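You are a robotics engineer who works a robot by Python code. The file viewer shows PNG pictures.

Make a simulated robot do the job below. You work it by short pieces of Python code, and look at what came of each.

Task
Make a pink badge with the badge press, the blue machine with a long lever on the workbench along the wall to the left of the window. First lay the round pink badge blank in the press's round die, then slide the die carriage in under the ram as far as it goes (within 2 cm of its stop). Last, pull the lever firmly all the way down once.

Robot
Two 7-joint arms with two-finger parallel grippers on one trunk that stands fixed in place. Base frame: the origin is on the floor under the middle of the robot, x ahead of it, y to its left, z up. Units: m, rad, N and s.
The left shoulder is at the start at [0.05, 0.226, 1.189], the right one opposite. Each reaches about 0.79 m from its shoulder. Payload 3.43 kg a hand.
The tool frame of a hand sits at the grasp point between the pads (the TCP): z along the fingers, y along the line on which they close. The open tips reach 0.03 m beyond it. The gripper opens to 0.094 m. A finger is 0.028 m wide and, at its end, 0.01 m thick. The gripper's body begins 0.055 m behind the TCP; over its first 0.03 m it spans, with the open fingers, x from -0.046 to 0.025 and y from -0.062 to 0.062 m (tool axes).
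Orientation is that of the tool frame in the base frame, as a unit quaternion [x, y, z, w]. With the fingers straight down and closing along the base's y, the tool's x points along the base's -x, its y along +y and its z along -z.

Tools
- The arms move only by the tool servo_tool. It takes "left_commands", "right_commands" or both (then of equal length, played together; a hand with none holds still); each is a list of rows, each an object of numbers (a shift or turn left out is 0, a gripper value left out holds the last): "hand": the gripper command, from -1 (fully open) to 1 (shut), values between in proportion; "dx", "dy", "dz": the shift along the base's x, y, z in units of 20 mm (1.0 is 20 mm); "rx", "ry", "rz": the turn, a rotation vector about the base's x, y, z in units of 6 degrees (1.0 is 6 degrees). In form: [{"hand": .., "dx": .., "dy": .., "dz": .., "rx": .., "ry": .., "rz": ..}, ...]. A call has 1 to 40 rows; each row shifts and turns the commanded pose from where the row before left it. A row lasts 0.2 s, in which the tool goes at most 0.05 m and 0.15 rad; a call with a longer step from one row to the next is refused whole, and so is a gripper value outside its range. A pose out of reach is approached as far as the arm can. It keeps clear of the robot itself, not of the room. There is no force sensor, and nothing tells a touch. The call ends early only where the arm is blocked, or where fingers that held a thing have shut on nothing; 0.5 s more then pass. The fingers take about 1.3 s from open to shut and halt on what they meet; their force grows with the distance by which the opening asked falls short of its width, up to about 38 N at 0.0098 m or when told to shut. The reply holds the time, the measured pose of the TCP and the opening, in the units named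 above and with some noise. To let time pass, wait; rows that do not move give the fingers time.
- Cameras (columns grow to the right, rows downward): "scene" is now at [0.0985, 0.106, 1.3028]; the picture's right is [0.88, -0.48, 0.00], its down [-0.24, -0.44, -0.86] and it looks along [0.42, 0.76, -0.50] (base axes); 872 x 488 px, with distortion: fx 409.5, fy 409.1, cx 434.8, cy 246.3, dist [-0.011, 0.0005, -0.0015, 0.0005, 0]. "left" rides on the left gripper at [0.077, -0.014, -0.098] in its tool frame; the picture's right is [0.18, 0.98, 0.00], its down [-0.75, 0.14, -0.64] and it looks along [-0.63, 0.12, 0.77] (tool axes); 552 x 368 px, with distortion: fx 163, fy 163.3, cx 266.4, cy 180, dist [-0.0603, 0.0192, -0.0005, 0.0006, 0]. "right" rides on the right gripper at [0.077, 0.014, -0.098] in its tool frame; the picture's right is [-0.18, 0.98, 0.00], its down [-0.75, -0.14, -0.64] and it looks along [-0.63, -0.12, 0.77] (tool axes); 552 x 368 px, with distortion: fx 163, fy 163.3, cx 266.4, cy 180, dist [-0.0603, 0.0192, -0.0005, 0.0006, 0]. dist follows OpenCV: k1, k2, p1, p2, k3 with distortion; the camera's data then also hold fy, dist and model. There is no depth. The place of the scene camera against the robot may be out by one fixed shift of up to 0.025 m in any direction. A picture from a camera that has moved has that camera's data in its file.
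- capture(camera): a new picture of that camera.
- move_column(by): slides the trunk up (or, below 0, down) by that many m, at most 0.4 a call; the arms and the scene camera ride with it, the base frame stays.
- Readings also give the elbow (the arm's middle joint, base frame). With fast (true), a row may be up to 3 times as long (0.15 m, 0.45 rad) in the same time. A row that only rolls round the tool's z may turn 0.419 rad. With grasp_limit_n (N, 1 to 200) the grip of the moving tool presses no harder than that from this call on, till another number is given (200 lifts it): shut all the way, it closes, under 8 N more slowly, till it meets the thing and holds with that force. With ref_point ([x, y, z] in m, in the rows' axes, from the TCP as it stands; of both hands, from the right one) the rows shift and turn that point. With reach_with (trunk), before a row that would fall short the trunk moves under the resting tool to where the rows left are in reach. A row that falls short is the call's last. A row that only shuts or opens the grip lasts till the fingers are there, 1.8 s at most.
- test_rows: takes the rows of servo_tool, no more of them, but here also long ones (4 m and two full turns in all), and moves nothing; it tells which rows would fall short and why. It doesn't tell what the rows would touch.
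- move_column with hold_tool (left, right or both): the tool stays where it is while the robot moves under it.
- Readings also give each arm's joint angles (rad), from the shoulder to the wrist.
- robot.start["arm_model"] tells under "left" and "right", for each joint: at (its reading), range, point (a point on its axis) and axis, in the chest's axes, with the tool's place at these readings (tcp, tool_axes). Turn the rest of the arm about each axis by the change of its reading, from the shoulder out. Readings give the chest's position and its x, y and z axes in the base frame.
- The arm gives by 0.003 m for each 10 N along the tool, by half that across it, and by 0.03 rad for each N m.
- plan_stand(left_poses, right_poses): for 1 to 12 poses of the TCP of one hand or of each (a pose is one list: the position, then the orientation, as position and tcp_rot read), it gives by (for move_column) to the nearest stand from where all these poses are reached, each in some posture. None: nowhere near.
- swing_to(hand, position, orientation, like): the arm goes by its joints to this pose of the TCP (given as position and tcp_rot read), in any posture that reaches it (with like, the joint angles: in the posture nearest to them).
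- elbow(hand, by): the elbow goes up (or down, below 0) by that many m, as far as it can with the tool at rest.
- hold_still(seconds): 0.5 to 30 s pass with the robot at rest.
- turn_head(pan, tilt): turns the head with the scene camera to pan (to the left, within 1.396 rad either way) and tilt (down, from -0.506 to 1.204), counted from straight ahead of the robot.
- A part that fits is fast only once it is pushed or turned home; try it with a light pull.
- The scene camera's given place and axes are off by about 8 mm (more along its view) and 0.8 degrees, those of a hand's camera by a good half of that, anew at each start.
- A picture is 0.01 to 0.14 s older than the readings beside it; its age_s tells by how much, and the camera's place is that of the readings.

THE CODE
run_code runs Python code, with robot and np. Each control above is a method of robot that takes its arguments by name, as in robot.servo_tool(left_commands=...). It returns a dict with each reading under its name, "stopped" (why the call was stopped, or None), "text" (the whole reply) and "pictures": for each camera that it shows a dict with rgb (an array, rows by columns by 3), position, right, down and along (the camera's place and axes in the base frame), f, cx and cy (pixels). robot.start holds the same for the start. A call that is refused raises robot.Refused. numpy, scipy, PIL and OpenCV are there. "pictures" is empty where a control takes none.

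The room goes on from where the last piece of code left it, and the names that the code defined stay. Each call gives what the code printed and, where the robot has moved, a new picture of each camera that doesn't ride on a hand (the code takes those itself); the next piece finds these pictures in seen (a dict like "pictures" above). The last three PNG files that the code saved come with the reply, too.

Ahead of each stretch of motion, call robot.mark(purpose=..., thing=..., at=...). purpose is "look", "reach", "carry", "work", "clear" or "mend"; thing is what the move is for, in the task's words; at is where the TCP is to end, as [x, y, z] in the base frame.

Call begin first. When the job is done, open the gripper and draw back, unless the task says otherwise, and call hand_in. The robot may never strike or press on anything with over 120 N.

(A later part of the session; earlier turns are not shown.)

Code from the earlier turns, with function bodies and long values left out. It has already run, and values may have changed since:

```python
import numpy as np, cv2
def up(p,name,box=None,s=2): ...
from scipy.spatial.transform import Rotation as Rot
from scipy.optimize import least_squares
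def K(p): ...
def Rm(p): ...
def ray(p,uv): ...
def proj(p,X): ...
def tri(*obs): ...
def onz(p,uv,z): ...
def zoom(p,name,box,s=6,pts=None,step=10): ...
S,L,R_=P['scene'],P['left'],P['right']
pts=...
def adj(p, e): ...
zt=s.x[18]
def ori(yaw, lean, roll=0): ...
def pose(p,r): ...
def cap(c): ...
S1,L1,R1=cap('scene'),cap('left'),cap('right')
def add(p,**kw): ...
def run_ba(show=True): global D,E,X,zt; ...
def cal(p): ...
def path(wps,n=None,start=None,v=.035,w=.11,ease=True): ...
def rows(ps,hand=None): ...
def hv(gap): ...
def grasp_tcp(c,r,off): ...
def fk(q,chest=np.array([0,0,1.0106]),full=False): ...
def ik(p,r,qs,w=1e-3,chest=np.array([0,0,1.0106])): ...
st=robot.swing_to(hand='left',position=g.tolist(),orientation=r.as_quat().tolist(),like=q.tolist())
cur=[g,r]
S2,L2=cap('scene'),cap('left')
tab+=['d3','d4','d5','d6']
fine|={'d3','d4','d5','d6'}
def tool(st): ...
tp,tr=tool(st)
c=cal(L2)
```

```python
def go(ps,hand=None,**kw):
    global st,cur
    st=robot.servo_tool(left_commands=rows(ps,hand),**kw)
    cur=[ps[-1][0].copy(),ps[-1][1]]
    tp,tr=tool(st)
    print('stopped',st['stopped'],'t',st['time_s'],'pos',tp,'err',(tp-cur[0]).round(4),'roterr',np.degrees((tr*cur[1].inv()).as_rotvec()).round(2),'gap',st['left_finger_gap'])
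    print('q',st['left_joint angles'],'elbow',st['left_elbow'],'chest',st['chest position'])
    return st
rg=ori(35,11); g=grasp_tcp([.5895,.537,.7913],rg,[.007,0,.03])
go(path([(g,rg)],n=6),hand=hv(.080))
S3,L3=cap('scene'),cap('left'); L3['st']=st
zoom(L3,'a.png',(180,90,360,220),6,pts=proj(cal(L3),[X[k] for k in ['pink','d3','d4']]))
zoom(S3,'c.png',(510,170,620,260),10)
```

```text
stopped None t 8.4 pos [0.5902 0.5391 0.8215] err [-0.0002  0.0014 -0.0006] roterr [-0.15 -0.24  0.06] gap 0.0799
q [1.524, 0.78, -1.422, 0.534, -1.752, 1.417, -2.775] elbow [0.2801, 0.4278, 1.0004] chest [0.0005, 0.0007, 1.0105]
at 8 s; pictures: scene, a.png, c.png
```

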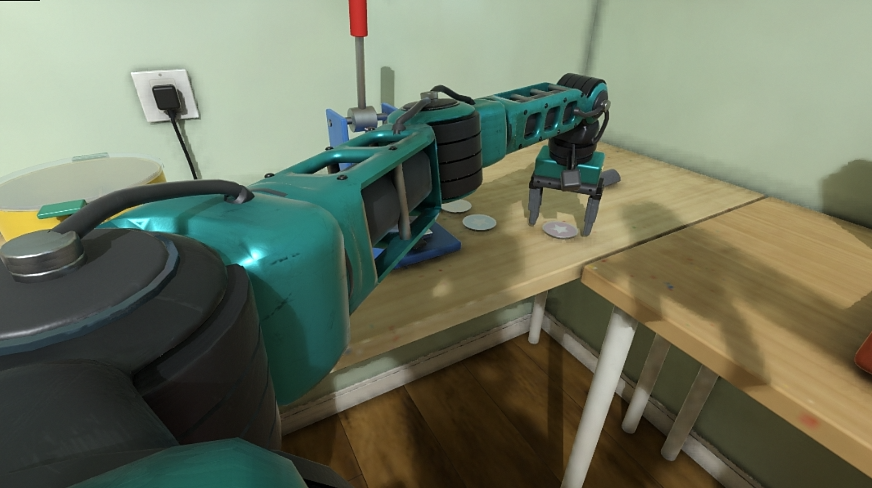

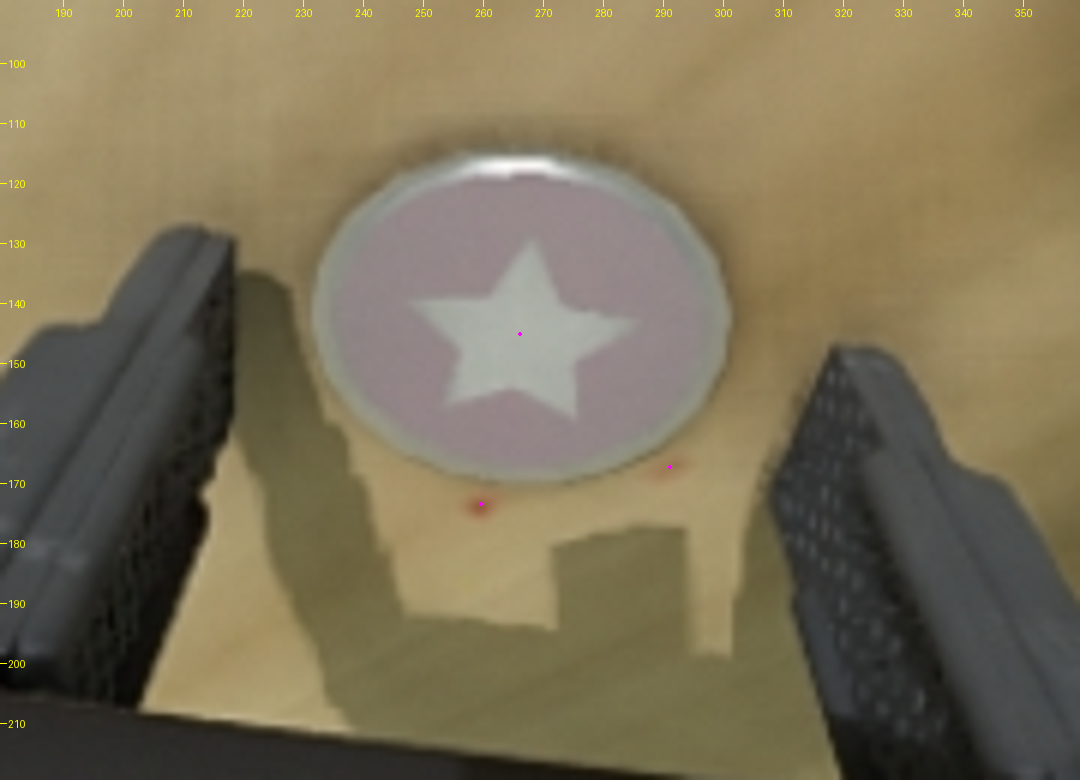

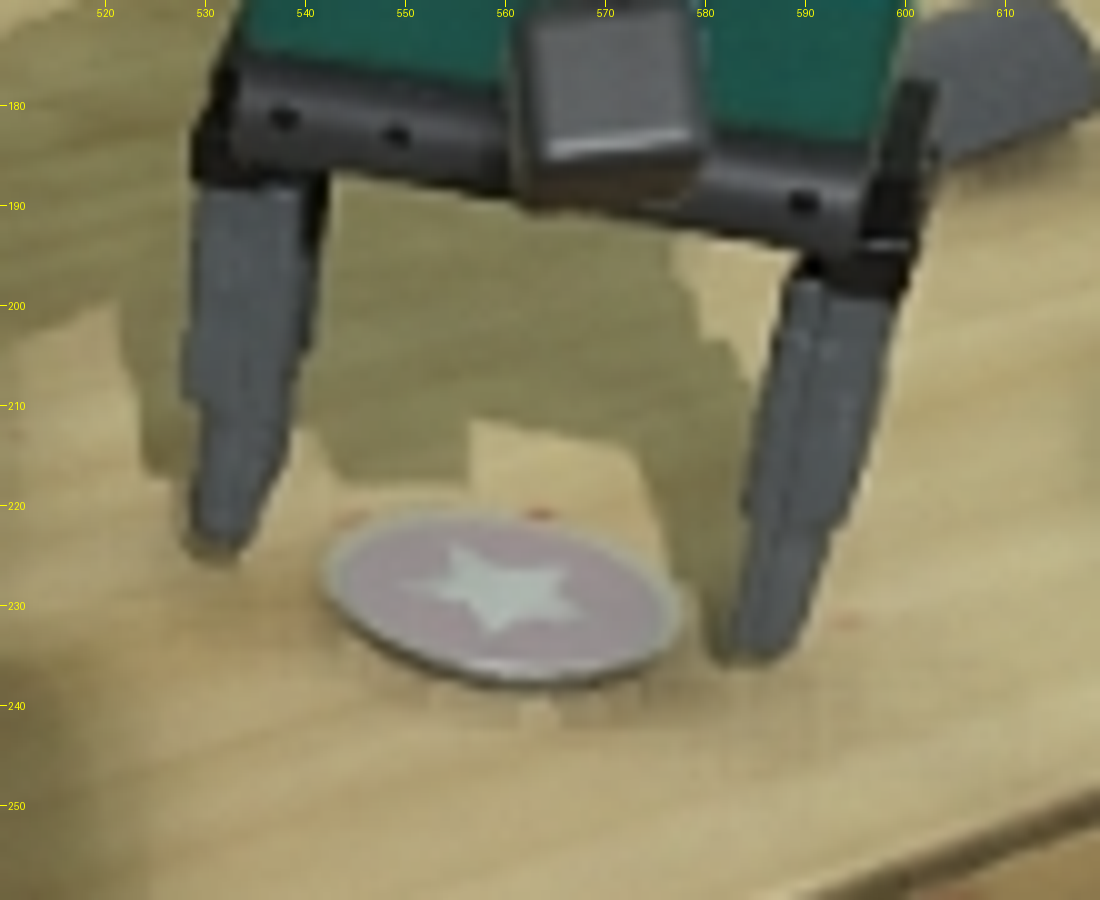

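```python
add(L3,pink=(266.0,145.4),d3=(259.3,173.8),d4=(290.8,167.3))
run_ba(False); print(X['pink'])
def intool(p,uv,z):
    tp,tr=tool(p['st']); o,d=ray(cal(p),uv); o=tr.inv().apply(o-tp); d=tr.inv().apply(d); return o+d*(z-o[2])/d[2]
def w_(p,x): tp,tr=tool(p['st']); return tp+tr.apply(x)
a2=w_(L2,intool(L2,(210.3,127.3),.03)); a3=w_(L3,intool(L3,(218.7,129),.03))
print(intool(L3,(218.7,129),.03),intool(L3,(318.3,146.7),.03),intool(L3,(218.3,157),.03),intool(L3,(307.7,171.5),.03),a3)
for z in (.778,.780,.782,.784,.786):
    s2=onz(cal(L2),(245,156),z); s3=onz(cal(L3),(228,136.5),z)
    print(z,((s2-a2)/(a2[2]-z)).round(2),((s3-a3)/(a3[2]-z)).round(2))
tp,tr=tool(st); print('pink in tool',tr.inv().apply(X['pink']-tp))
zoom(L2,'a.png',(200,110,320,200),8)
```

```text
cost 19.509481554545957 n 330 zt 0.7820053650625175 0.0029814878180151032
[[ 0.0009  0.0062 -0.0078  0.0101 -0.0068  0.0007]
 [ 0.0007 -0.0004  0.0047  0.0012 -0.0009  0.002 ]
 [-0.0004  0.0017 -0.0021 -0.0021  0.0001 -0.0044]]
[[0.003  0.003  0.0029 0.0029 0.0035 0.0027]
 [0.002  0.0022 0.0029 0.0022 0.0026 0.0035]
 [0.0024 0.0024 0.0031 0.0034 0.0033 0.0034]]
[0.58956458 0.53698396 0.78701503]
[ 0.01770735 -0.04148074  0.03      ] [0.01749212 0.04305488 0.03      ] [-0.00900299 -0.04168387  0.03      ] [-0.00968127  0.04317069  0.03      ] [0.60462382 0.49836402 0.78883907]
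0.778 [ 0.88  1.06 -1.  ] [ 0.79  1.17 -1.  ]
0.78 [ 0.88  1.07 -1.  ] [ 0.8   1.36 -1.  ]
0.782 [ 0.88  1.08 -1.  ] [ 0.82  1.67 -1.  ]
0.784 [ 0.88  1.09 -1.  ] [ 0.84  2.26 -1.  ]
0.786 [ 0.88  1.1  -1.  ] [ 0.91  3.64 -1.  ]
pink in tool [ 0.0083502  -0.00121001  0.03350977]
at 8 s; pictures: a.png
```

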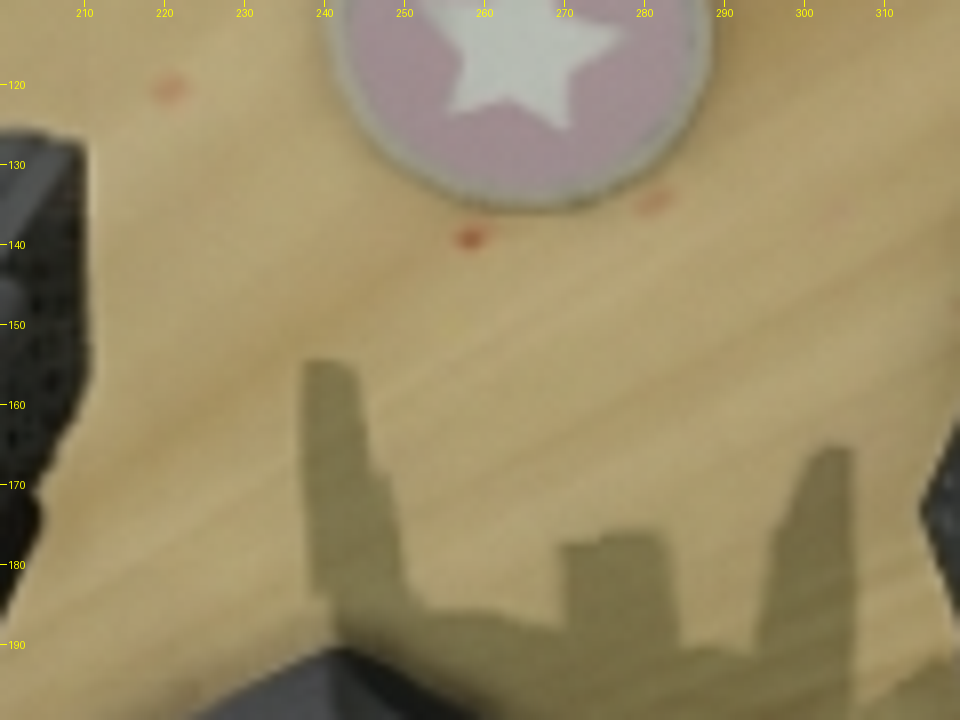

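```python
fw=np.array([np.cos(np.radians(35)),np.sin(np.radians(35)),0]); lf=np.array([-fw[1],fw[0],0])
g=cur[0]+.004*fw-.0015*lf+[0,0,-.009]
go(path([(g,rg)],n=3))
S4,L4=cap('scene'),cap('left'); L4['st']=st
zoom(L4,'a.png',(180,90,360,220),6,pts=proj(cal(L4),[X[k] for k in ['pink','d3','d4']]))
zoom(S4,'c.png',(510,170,620,260),10)
```

```text
stopped None t 9.5 pos [0.5942 0.5391 0.813 ] err [-0.0004  0.0004 -0.0001] roterr [-0.15 -0.24  0.06] gap 0.0799
q [1.513, 0.733, -1.421, 0.445, -1.749, 1.396, -2.815] elbow [0.2894, 0.4143, 1.0008] chest [0.0005, 0.0007, 1.0105]
at 9 s; pictures: scene, a.png, c.png
```

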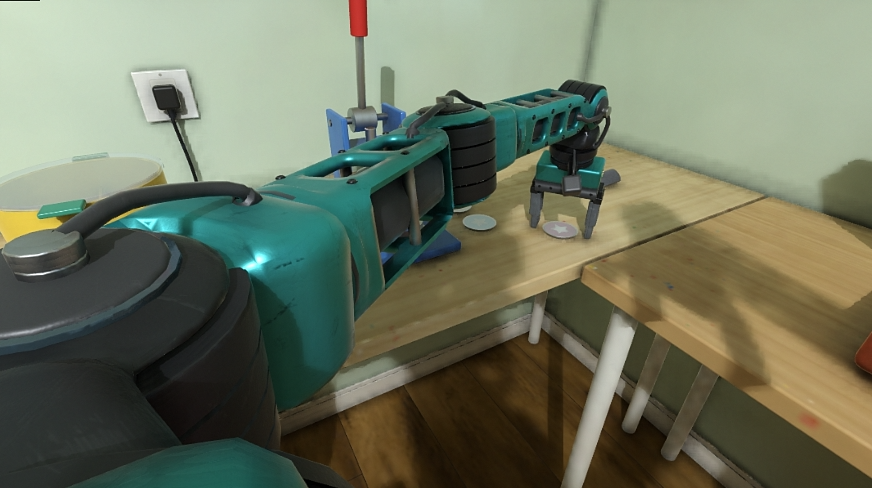

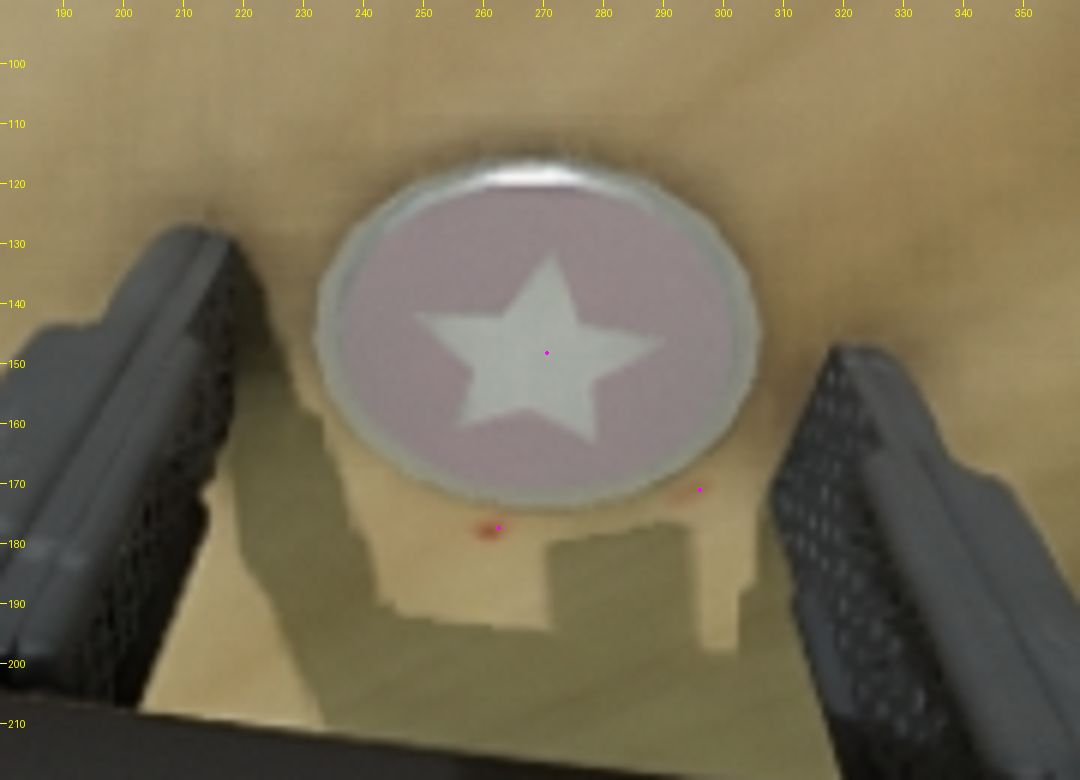

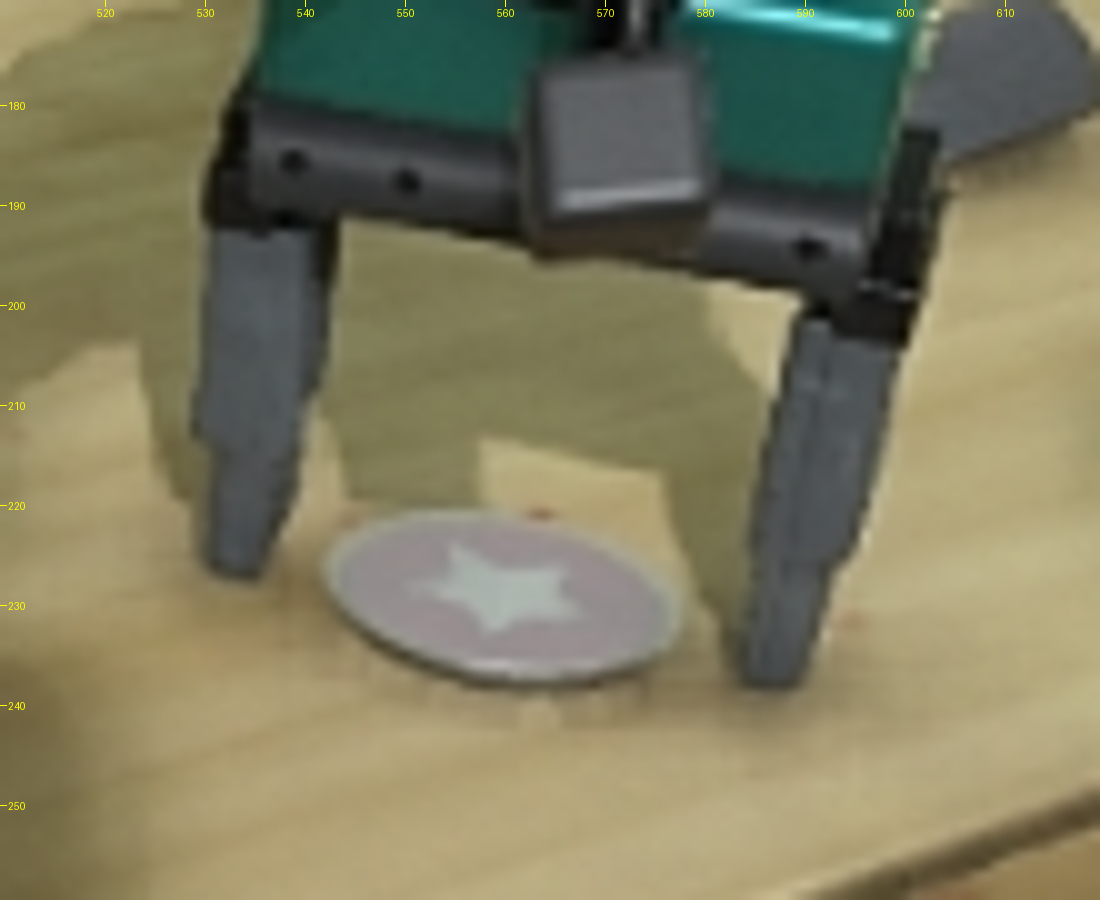

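```python
go([tuple(cur),tuple(cur)],hand=1,grasp_limit_n=10)
S5,L5=cap('scene'),cap('left'); L5['st']=st
zoom(L5,'a.png',(180,90,360,220),6)
zoom(S5,'c.png',(510,170,620,260),10)
```

```text
stopped None t 11.8 pos [0.5942 0.5391 0.813 ] err [-0.0004  0.0004 -0.0001] roterr [-0.15 -0.24  0.06] gap 0.0534
q [1.513, 0.735, -1.421, 0.445, -1.749, 1.396, -2.815] elbow [0.2894, 0.4143, 1.0008] chest [0.0005, 0.0007, 1.0105]
at 12 s; pictures: scene, a.png, c.png
```

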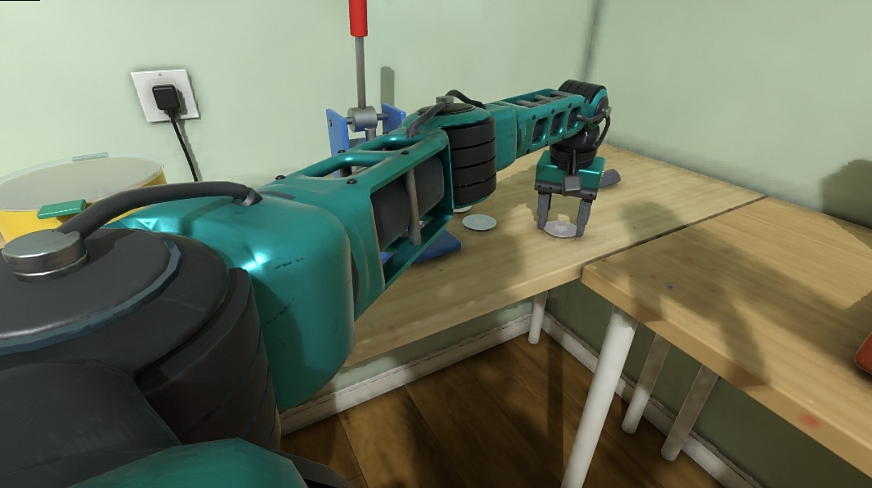

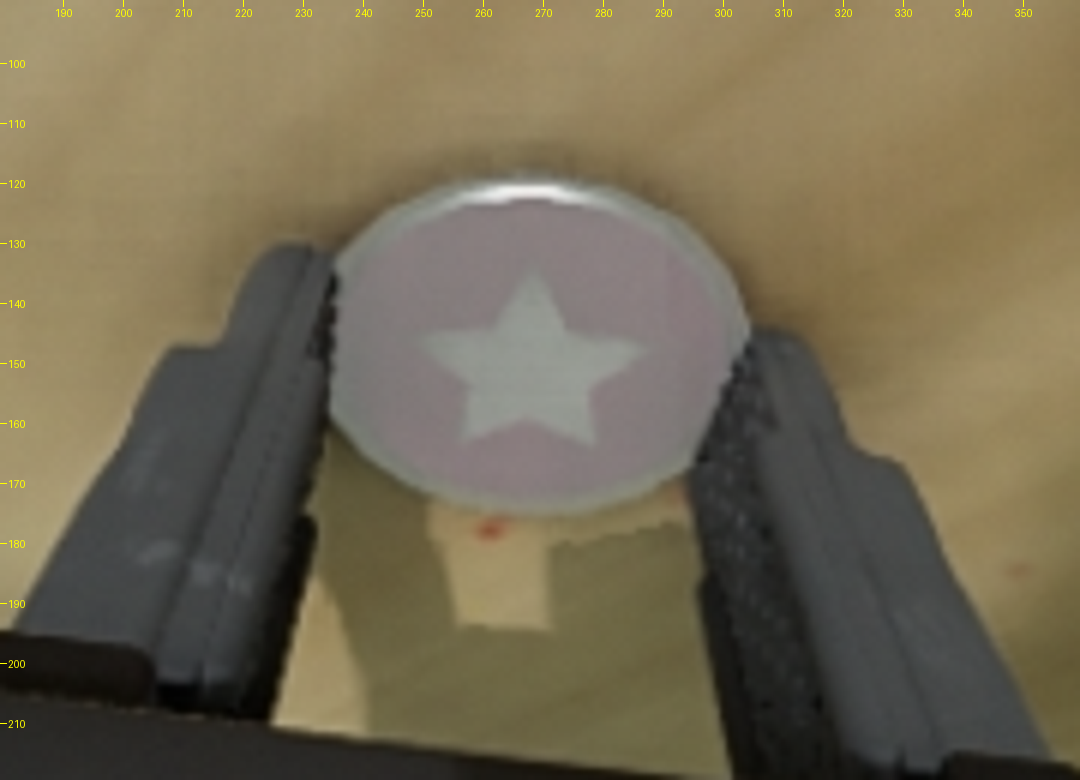

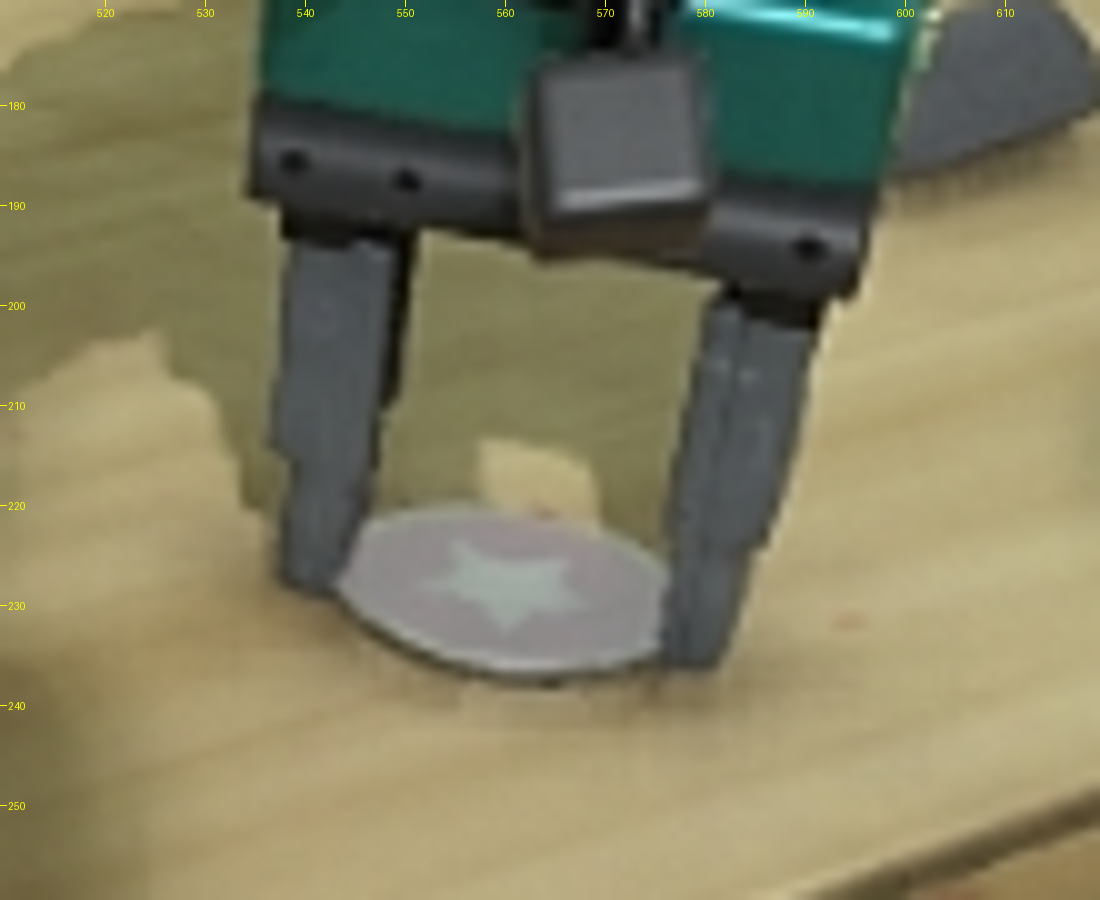

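```python
g_grasp=cur[0].copy(); st_grasp=st
rp=ori(90,11)
ps=path([([.583,.536,.85],ori(37,11)),([.52,.555,.893],ori(52,11)),([.405,.615,.90],ori(78,11))],v=.025,w=.09)
ps2=path([([.333,.647,.87],rp),([.333,.647,.85],rp)],start=ps[-1])
t=robot.test_rows(left_commands=rows(ps)+rows(ps2)); print(len(ps),t['text'])
if 'every row' in t['text']:
    robot.mark(purpose='carry',thing='pink badge blank',at=[0.333,0.647,0.852])
    go(ps)
    S6,L6=cap('scene'),cap('left'); L6['st']=st
    up(L6,'a.png')
    zoom(L6,'b.png',(200,50,450,230),5)
```

```text
13 every row is in reach
stopped None t 14.7 pos [0.4034 0.6143 0.8999] err [-0.0016 -0.0007 -0.0001] roterr [-0.13  0.25  0.2 ] gap 0.0534
q [1.635, 1.414, -1.386, 1.29, -1.815, 1.747, -1.944] elbow [0.1164, 0.5189, 1.0179] chest [0.0005, 0.0007, 1.0105]
at 15 s; pictures: scene, a.png, b.png
```

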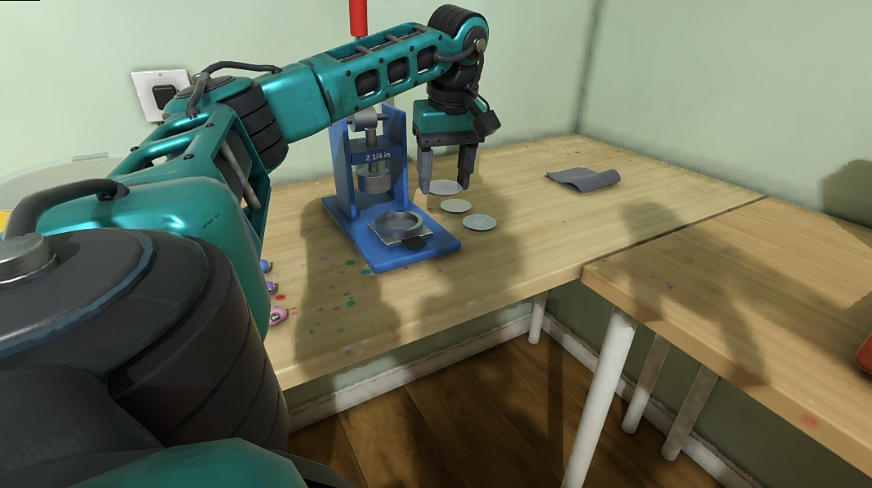

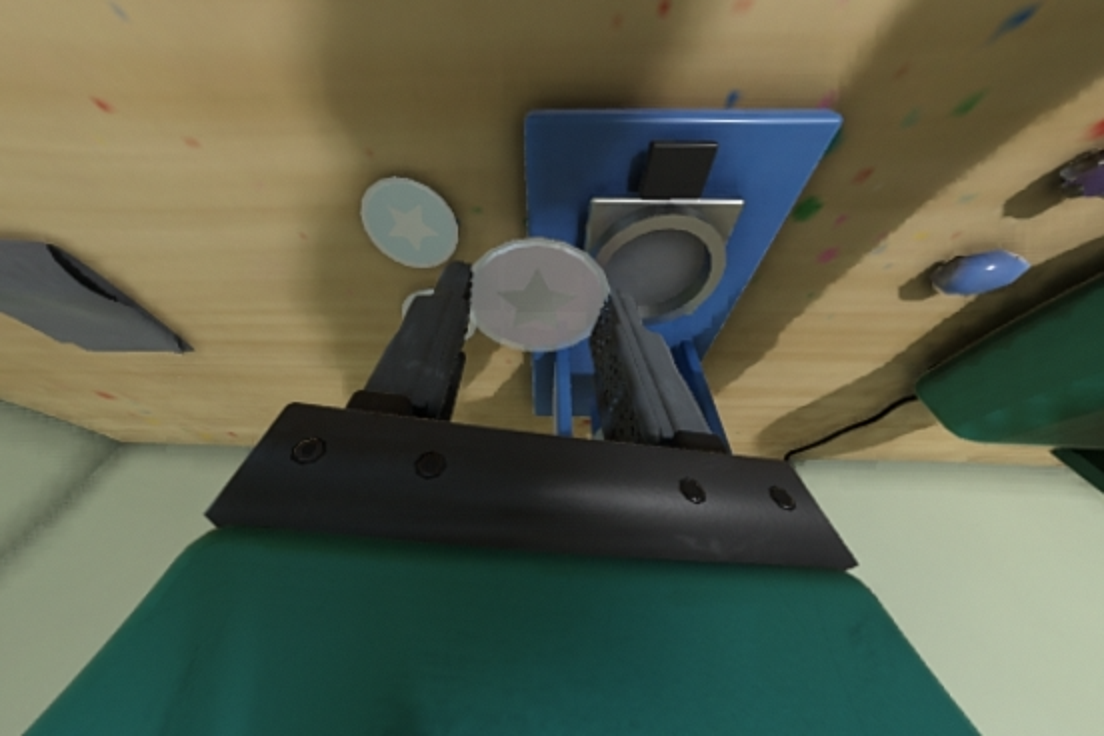

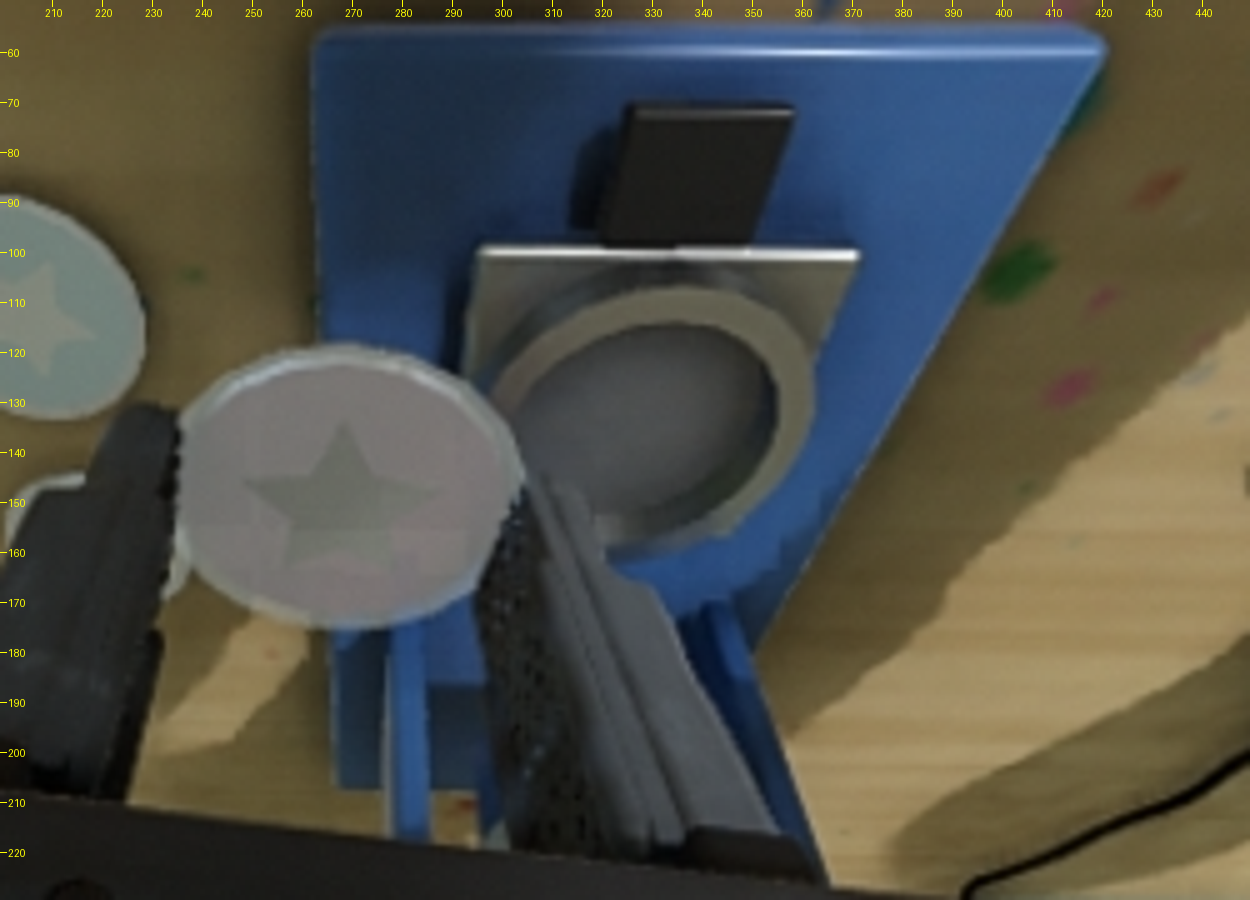

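```python
def centroid(p,uv,r=5):
    im=p['rgb'].astype(float); u,v=int(round(uv[0])),int(round(uv[1]))
    w=im[v-r:v+r+1,u-r:u+r+1]; ch=w/w.sum(2,keepdims=True)
    bg=np.median(np.r_[ch[0],ch[-1],ch[:,0],ch[:,-1]],axis=0); d=np.linalg.norm(ch-bg,axis=2); d=np.clip(d-.35*d.max(),0,None)
    yy,xx=np.mgrid[-r:r+1,-r:r+1]; return (u+(d*xx).sum()/d.sum(),v+(d*yy).sum()/d.sum())
c=cal(L6)
for k in ['green','pinkdot','blue','d6','reddot2','carFR','carFL','baseFL','baseFR','tabFL','tabFR']: print(k,proj(c,X[k]).round(1))
add(L6,pinkdot=(413.2,127.2),green=(402.2,104),blue=(204.8,113),d6=(238.2,104.3),reddot2=(331.3,3.3),carFR=(295.2,99.3),carFL=(371.8,100.2),baseFL=(420.8,58.6),baseFR=(261.8,58.5),tabFL=(358.7,71.7),tabFR=(325.8,71.3))
add(S6,blue=(478.4,221.0),green=centroid(S6,(349.5,262),8),pinkdot=centroid(S6,(322,258),7),teal=(365.2,271.2))
run_ba()
zoom(L6,'a.png',(280,90,380,170),12,step=5)
zoom(L6,'b.png',(220,105,320,185),12,step=5)
zoom(S6,'c.png',(360,165,480,255),10,step=5)
```

```text
green [[402.5 106. ]]
pinkdot [[413.  128.6]]
blue [[207.3 114.4]]
d6 [[245.1 142.1]]
reddot2 [[332.6   6.9]]
carFR [[296.8 101.4]]
carFL [[372.9 101.3]]
baseFL [[424.3  58.3]]
baseFR [[265.5  60.7]]
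tabFL [[353.9  79.6]]
tabFR [[321.2  79. ]]
cost 2460.662564212321 n 372 zt 0.7773386185452429 0.0028818398623294884
[[-0.0055 -0.0118 -0.0015  0.0373 -0.0145  0.0264]
 [ 0.0008  0.0052  0.0126  0.0152 -0.018   0.0491]
 [ 0.0069  0.0058 -0.0007  0.0023  0.0007  0.0046]]
[[0.0022 0.0029 0.0019 0.0027 0.003  0.0023]
 [0.0013 0.0021 0.002  0.0018 0.0019 0.003 ]
 [0.002  0.0023 0.0027 0.0032 0.0029 0.0033]]
pink [0.5998 0.5484 0.7813] [0.0012 0.0014 0.0029] 1.6
blue [0.487  0.6399 0.7799] [0.0011 0.0013 0.0029] 6.9
white [0.4825 0.711  0.7819] [0.0011 0.0015 0.0029] 1.4
reddot [0.4345 0.7281 0.7772] [0.0011 0.0013 0.0029] 1.8
reddot2 [0.3536 0.5421 0.777 ] [0.0009 0.0009 0.0029] 1.5
green [0.2401 0.6205 0.7773] [0.001  0.0009 0.0029] 1.5
teal [0.2527 0.5854 0.7774] [0.0009 0.001  0.0029] 1.1
pinkdot [0.2052 0.6495 0.7773] [0.001  0.001  0.0029] 2.0
baseFR [0.4123 0.5808 0.7898] [0.0012 0.0013 0.003 ] 2.2
baseFL [0.262  0.5729 0.7901] [0.0011 0.001  0.003 ] 2.1
baseBL [0.2545 0.8384 0.7897] [0.0017 0.0028 0.003 ] 2.0
carFR [0.3762 0.6124 0.8014] [0.0012 0.0014 0.003 ] 3.1
carFL [0.2945 0.608  0.8016] [0.0012 0.0012 0.003 ] 2.5
carBL [0.2927 0.6822 0.8015] [0.0015 0.0023 0.0031] 0.8
die [0.3352 0.6487 0.8137] [0.0026 0.0051 0.005 ] 0.3
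levertop [0.3311 0.7743 1.1508] [0.004  0.0093 0.0042] 1.8
leverred0 [0.3321 0.7822 1.0706] [0.0024 0.0048 0.003 ] 1.3
hub [0.3356 0.7923 0.9408] [0.0027 0.0058 0.0039] 1.2
sideLtopF [0.2828 0.7318 0.959 ] [0.0017 0.0032 0.003 ] 1.7
sideLtopB [0.2796 0.8127 0.959 ] [0.0019 0.0037 0.003 ] 2.1
sideRtopF [0.3852 0.7361 0.9591] [0.0022 0.0035 0.003 ] 1.1
sideRtopB [0.3818 0.8176 0.9589] [0.0023 0.0039 0.003 ] 2.5
axL [0.2753 0.7947 0.9403] [0.0023 0.0061 0.0038] 2.2
axR [0.3815 0.7936 0.9403] [0.0033 0.0069 0.0038] 0.3
tabFL [0.3193 0.5836 0.803 ] [0.0012 0.0012 0.0031] 1.2
tabFR [0.3508 0.5849 0.8031] [0.0012 0.0013 0.0032] 1.5
d3 [0.6356 0.5751 0.7773] [0.0013 0.0015 0.0029] 1.0
d4 [0.6015 0.589  0.7773] [0.0012 0.0014 0.0029] 0.4
d5 [0.6561 0.5185 0.7773] [0.0014 0.0015 0.0029] 0.5
d6 [0.4426 0.6592 0.7779] [0.001  0.0012 0.0029] 15.8
at 15 s; pictures: a.png, b.png, c.png
```

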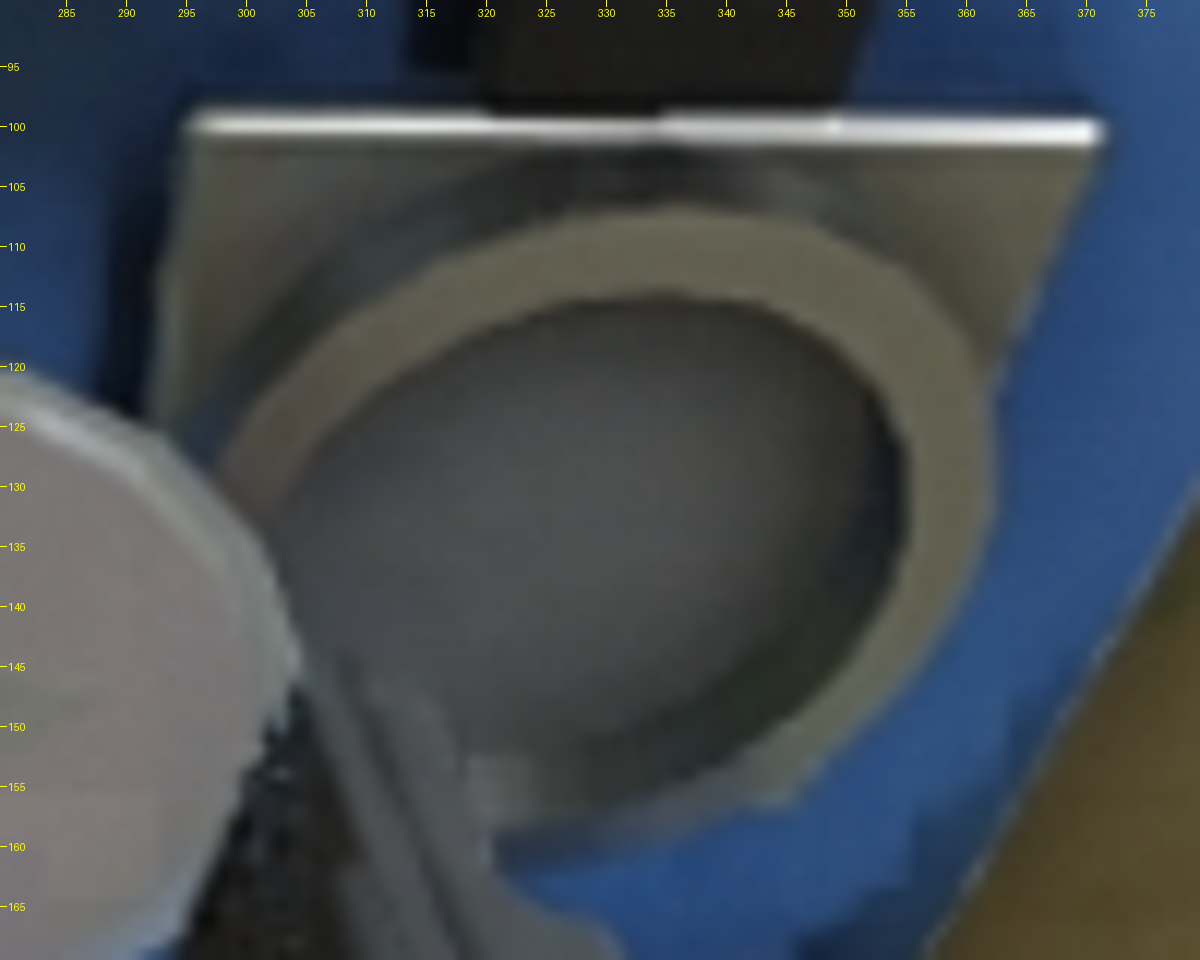

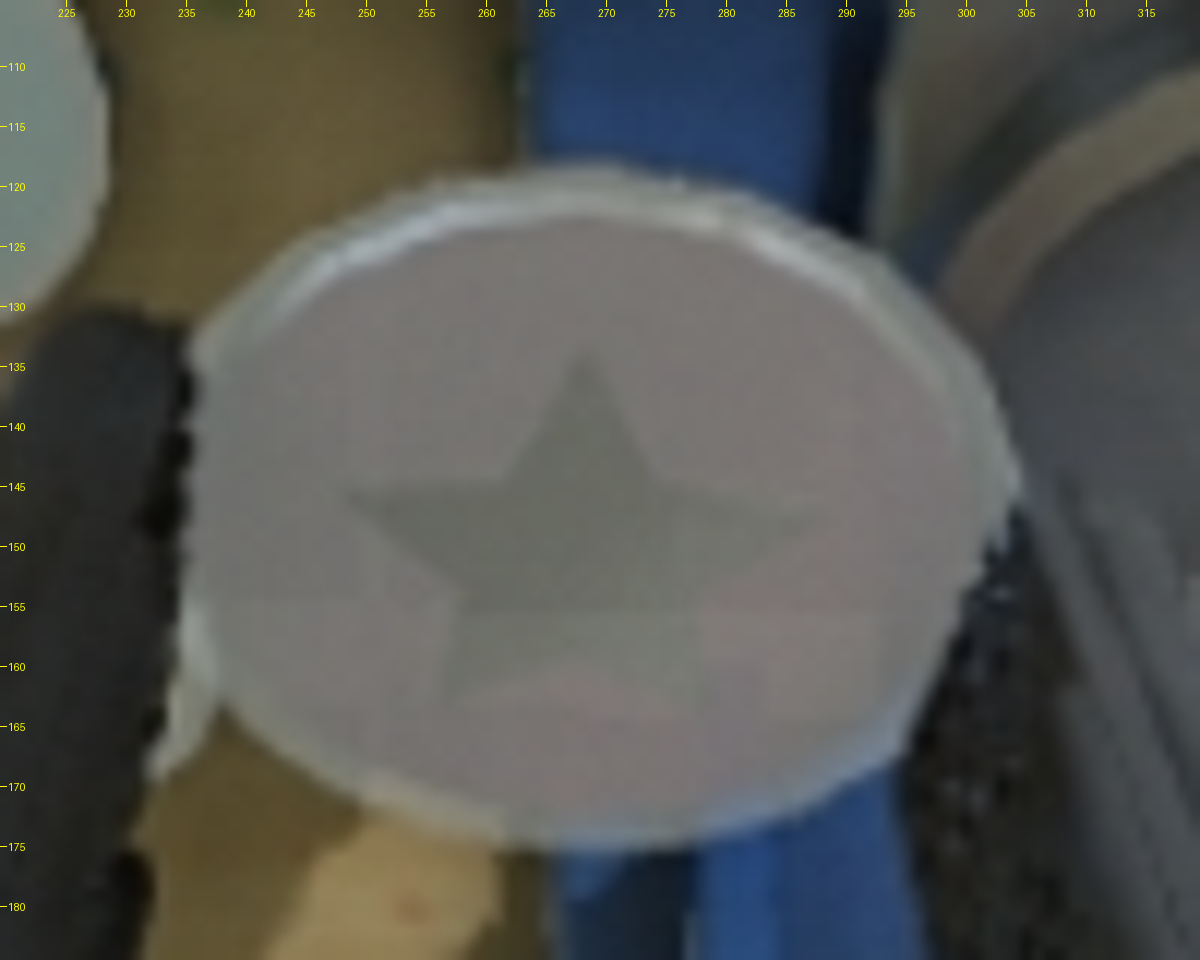

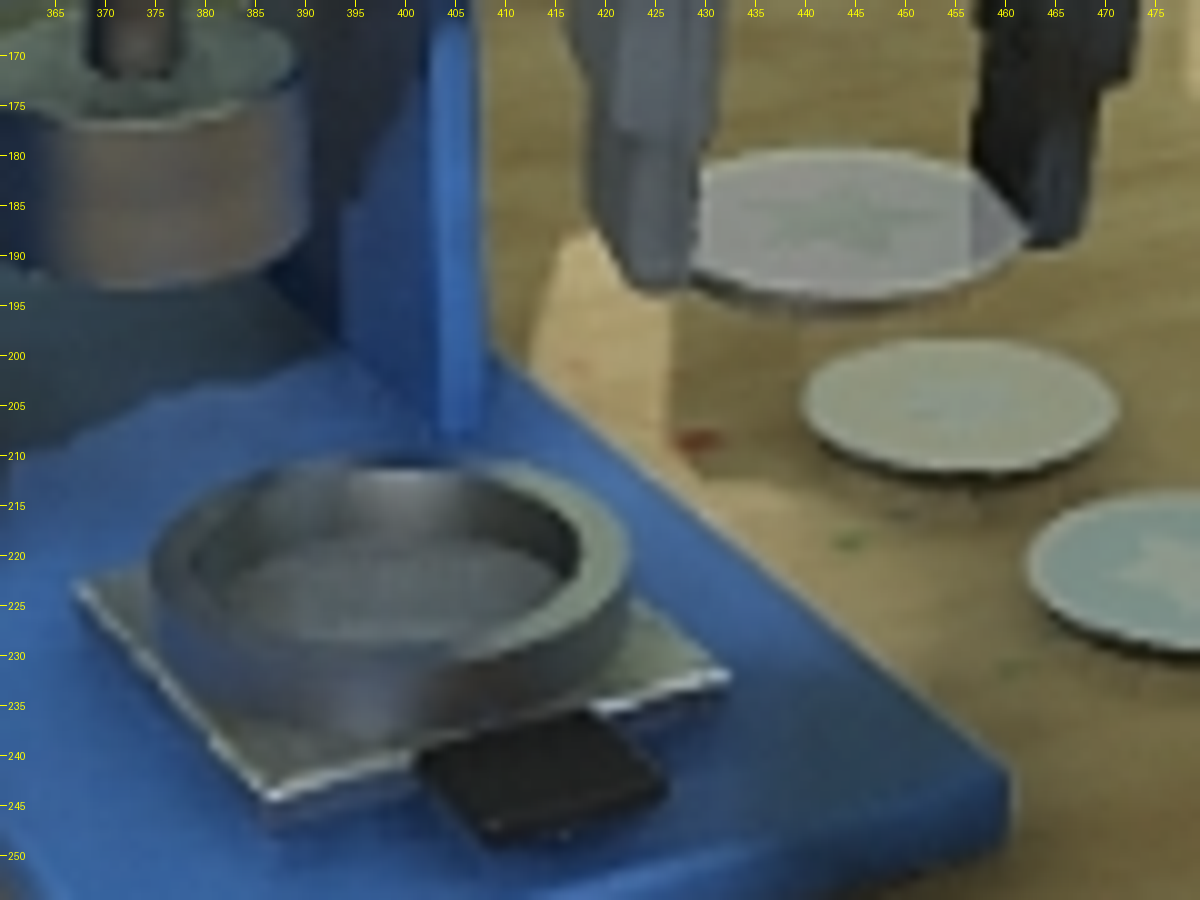

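```python
pts['d6']=[o for o in pts['d6'] if o[0] is not L6]
run_ba()
def px(box,s,l): return [(box[0]+x/s-.5,box[1]+y/s-.5) for x,y in l]
inn={'L6':(L6,px((280,90),12,[(290,485),(340,415),(440,347),(540,308),(660,293),(770,313),(860,373),(905,450),(908,520),(880,610),(820,690),(740,755),(650,797)])),
 'S6':(S6,px((360,165),10,[(190,558),(230,510),(310,478),(400,467),(500,482),(562,515),(581,550),(555,595),(490,628),(400,642),(300,635),(220,603)])),
 'S':(S,px((320,180),6,[(396,765),(420,725),(490,701),(560,715),(594,755),(570,800),(500,825),(430,810)]))}
out={'L6':(L6,px((280,90),12,[(222,460),(280,378),(380,297),(500,238),(670,203),(800,225),(900,272),(965,345),(997,480),(980,560),(910,665),(820,760),(620,850)])),
 'S6':(S6,px((360,165),10,[(150,560),(190,505),(280,468),(530,470),(600,505),(630,550),(605,603),(520,643),(430,660)])),
 'S':(S,px((320,180),6,[(373,765),(410,708),(490,684),(570,697),(622,755),(590,812),(510,842),(420,828)]))}
def fdie(x):
    r=[]
    for dd,rad in((inn,x[3]),(out,x[4])):
        for k,(p,l) in dd.items():
            c=cal(p)
            for uv in l:
                o,d=ray(c,uv); w=o+d*(x[2]-o[2])/d[2]; r.append(np.linalg.norm(w[:2]-x[:2])-rad)
    return np.array(r)
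s=least_squares(fdie,[.333,.642,.82,.032,.04]); die=s.x; print('die',die.round(4),s.fun.std())
# held blank
pc,res=tri((cal(L6),(267.6,150.8)),(cal(S6),(443.3,186.7))); tp,tr=tool(L6['st']); print('blank top centre',pc,res,tr.inv().apply(pc-tp))
p5=onz(cal(L5),(267.6,150.8),X['pink'][2]); tp,tr=tool(L5['st']); print(p5,tr.inv().apply(p5-tp))
edge=px((220,105),12,[(200,335),(280,255),(400,190),(590,160),(760,192),(880,255),(975,360),(1020,470),(890,765),(760,825),(600,850),(440,828),(300,770),(230,712)])
e4=px((180,90),6,[(315,335),(345,245),(420,185),(540,157),(660,185),(735,255),(762,335),(735,425),(660,482),(540,507),(430,482),(350,420)])
for p,l in((L4,e4),(L5,edge)):
    w=np.array([onz(cal(p),uv,zt+.003)[:2] for uv in l]); s=least_squares(lambda x:np.linalg.norm(w-x[:2],axis=1)-x[2],[.59,.537,.03]); print(s.x.round(4),s.fun.round(4))
```

```text
cost 25.21364730293264 n 370 zt 0.7813042066795683 0.002858290553323007
[[ 0.0035  0.006  -0.0055  0.0099 -0.005   0.0024]
 [-0.0001  0.0007  0.008   0.0024 -0.0037  0.0036]
 [ 0.0007  0.0025  0.     -0.0007 -0.0013 -0.0041]]
[[0.0022 0.0029 0.0019 0.0026 0.003  0.0022]
 [0.0012 0.0021 0.002  0.0018 0.0019 0.003 ]
 [0.002  0.0023 0.0027 0.0032 0.0029 0.0033]]
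pink [0.5921 0.5389 0.7863] [0.0012 0.0014 0.0029] 0.3
blue [0.4841 0.6284 0.7865] [0.001  0.0013 0.0029] 0.4
white [0.4839 0.7086 0.7865] [0.0011 0.0015 0.0029] 0.3
reddot [0.4368 0.7271 0.7813] [0.0011 0.0013 0.0029] 0.3
reddot2 [0.3506 0.5341 0.7813] [0.0009 0.0009 0.0029] 0.3
green [0.2403 0.618  0.7813] [0.001  0.0009 0.0029] 0.2
teal [0.2523 0.5832 0.7813] [0.0009 0.001  0.0029] 0.2
pinkdot [0.2061 0.6492 0.7813] [0.001  0.001  0.0029] 0.3
baseFR [0.4086 0.5693 0.7957] [0.0012 0.0012 0.003 ] 0.9
baseFL [0.2616 0.5686 0.7956] [0.0011 0.001  0.003 ] 1.1
baseBL [0.2597 0.843  0.7957] [0.0018 0.0029 0.003 ] 0.3
carFR [0.3747 0.6031 0.8064] [0.0012 0.0013 0.003 ] 0.4
carFL [0.2949 0.6024 0.8063] [0.0012 0.0012 0.003 ] 0.5
carBL [0.2941 0.6807 0.8064] [0.0015 0.0023 0.003 ] 0.8
die [0.335  0.6436 0.8195] [0.0025 0.0048 0.0047] 0.2
levertop [0.3373 0.7603 1.1576] [0.0037 0.008  0.0038] 0.7
leverred0 [0.3353 0.7632 1.08  ] [0.0023 0.0044 0.0029] 0.9
hub [0.3371 0.777  0.9525] [0.0025 0.0054 0.0037] 1.0
sideLtopF [0.2846 0.7191 0.9691] [0.0017 0.0031 0.0029] 0.9
sideLtopB [0.2841 0.8026 0.9691] [0.0019 0.0035 0.003 ] 0.4
sideRtopF [0.3846 0.7193 0.9691] [0.0021 0.0033 0.003 ] 0.4
sideRtopB [0.3844 0.8033 0.9691] [0.0023 0.0037 0.003 ] 0.7
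axL [0.2776 0.7812 0.952 ] [0.0022 0.0056 0.0036] 0.4
axR [0.3806 0.7779 0.952 ] [0.0032 0.0068 0.0036] 0.2
tabFL [0.319  0.5767 0.807 ] [0.0012 0.0012 0.0031] 1.2
tabFR [0.3499 0.5762 0.8079] [0.0012 0.0012 0.0031] 0.6
d3 [0.6279 0.5648 0.7813] [0.0013 0.0015 0.0029] 0.2
d4 [0.5961 0.5798 0.7813] [0.0012 0.0014 0.0029] 0.1
d5 [0.6453 0.5084 0.7813] [0.0014 0.0015 0.0029] 0.2
d6 [0.4414 0.6763 0.7813] [0.001  0.0012 0.0029] 0.2
die [0.3344 0.6421 0.8201 0.0308 0.0383] 0.0005913166437574359
blank top centre [0.402  0.6156 0.8736] [[-0.1, -0.1], [-0.1, -0.1]] [0.00397088 0.00153439 0.02602341]
[0.5956 0.539  0.7863] [ 0.00407823 -0.00076447  0.02641294]
[0.5951 0.5404 0.0308] [ 0.0004  0.     -0.0002  0.      0.0002 -0.0004 -0.0002  0.0005  0.
 -0.0001 -0.0002 -0.0001]
[0.5973 0.541  0.031 ] [-0.0003 -0.0002  0.      0.0002  0.0002  0.0001 -0.0002 -0.0001  0.0003
 -0.0001 -0.0002 -0.0002  0.0003  0.0003]
at 15 s; pictures: none, as the robot has not moved
```

```python
off=cur[1].inv().apply(pc-cur[0]); print(off)
off=np.array([off[0],.0015,off[2]])
g=np.array([die[0],die[1],die[2]+.005+.008])-rp.apply(off); print(g)
go(path([(g+[.008,-.003,.022],ori(89,11)),(g,rp)],v=.02,w=.07))
S7,L7=cap('scene'),cap('left'); L7['st']=st
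th=np.linspace(0,2*np.pi,24,endpoint=False)
def circ(c,r): return np.c_[c[0]+r*np.cos(th),c[1]+r*np.sin(th),np.full(len(th),c[2])]
zoom(L7,'a.png',(215,90,325,190),11,step=5)
zoom(S7,'c.png',(355,180,445,255),13,step=5)
```

```text
[0.00507353 0.00305919 0.02590793]
[0.3359486  0.64208718 0.8594788 ]
stopped None t 16.4 pos [0.3355 0.6408 0.8603] err [-0.0004 -0.0013  0.0008] roterr [0.03 0.13 0.34] gap 0.0534
q [1.541, 1.627, -1.426, 1.438, -1.775, 1.646, -1.775] elbow [0.0527, 0.5296, 1.0141] chest [0.0005, 0.0007, 1.0105]
at 16 s; pictures: scene, a.png, c.png
```

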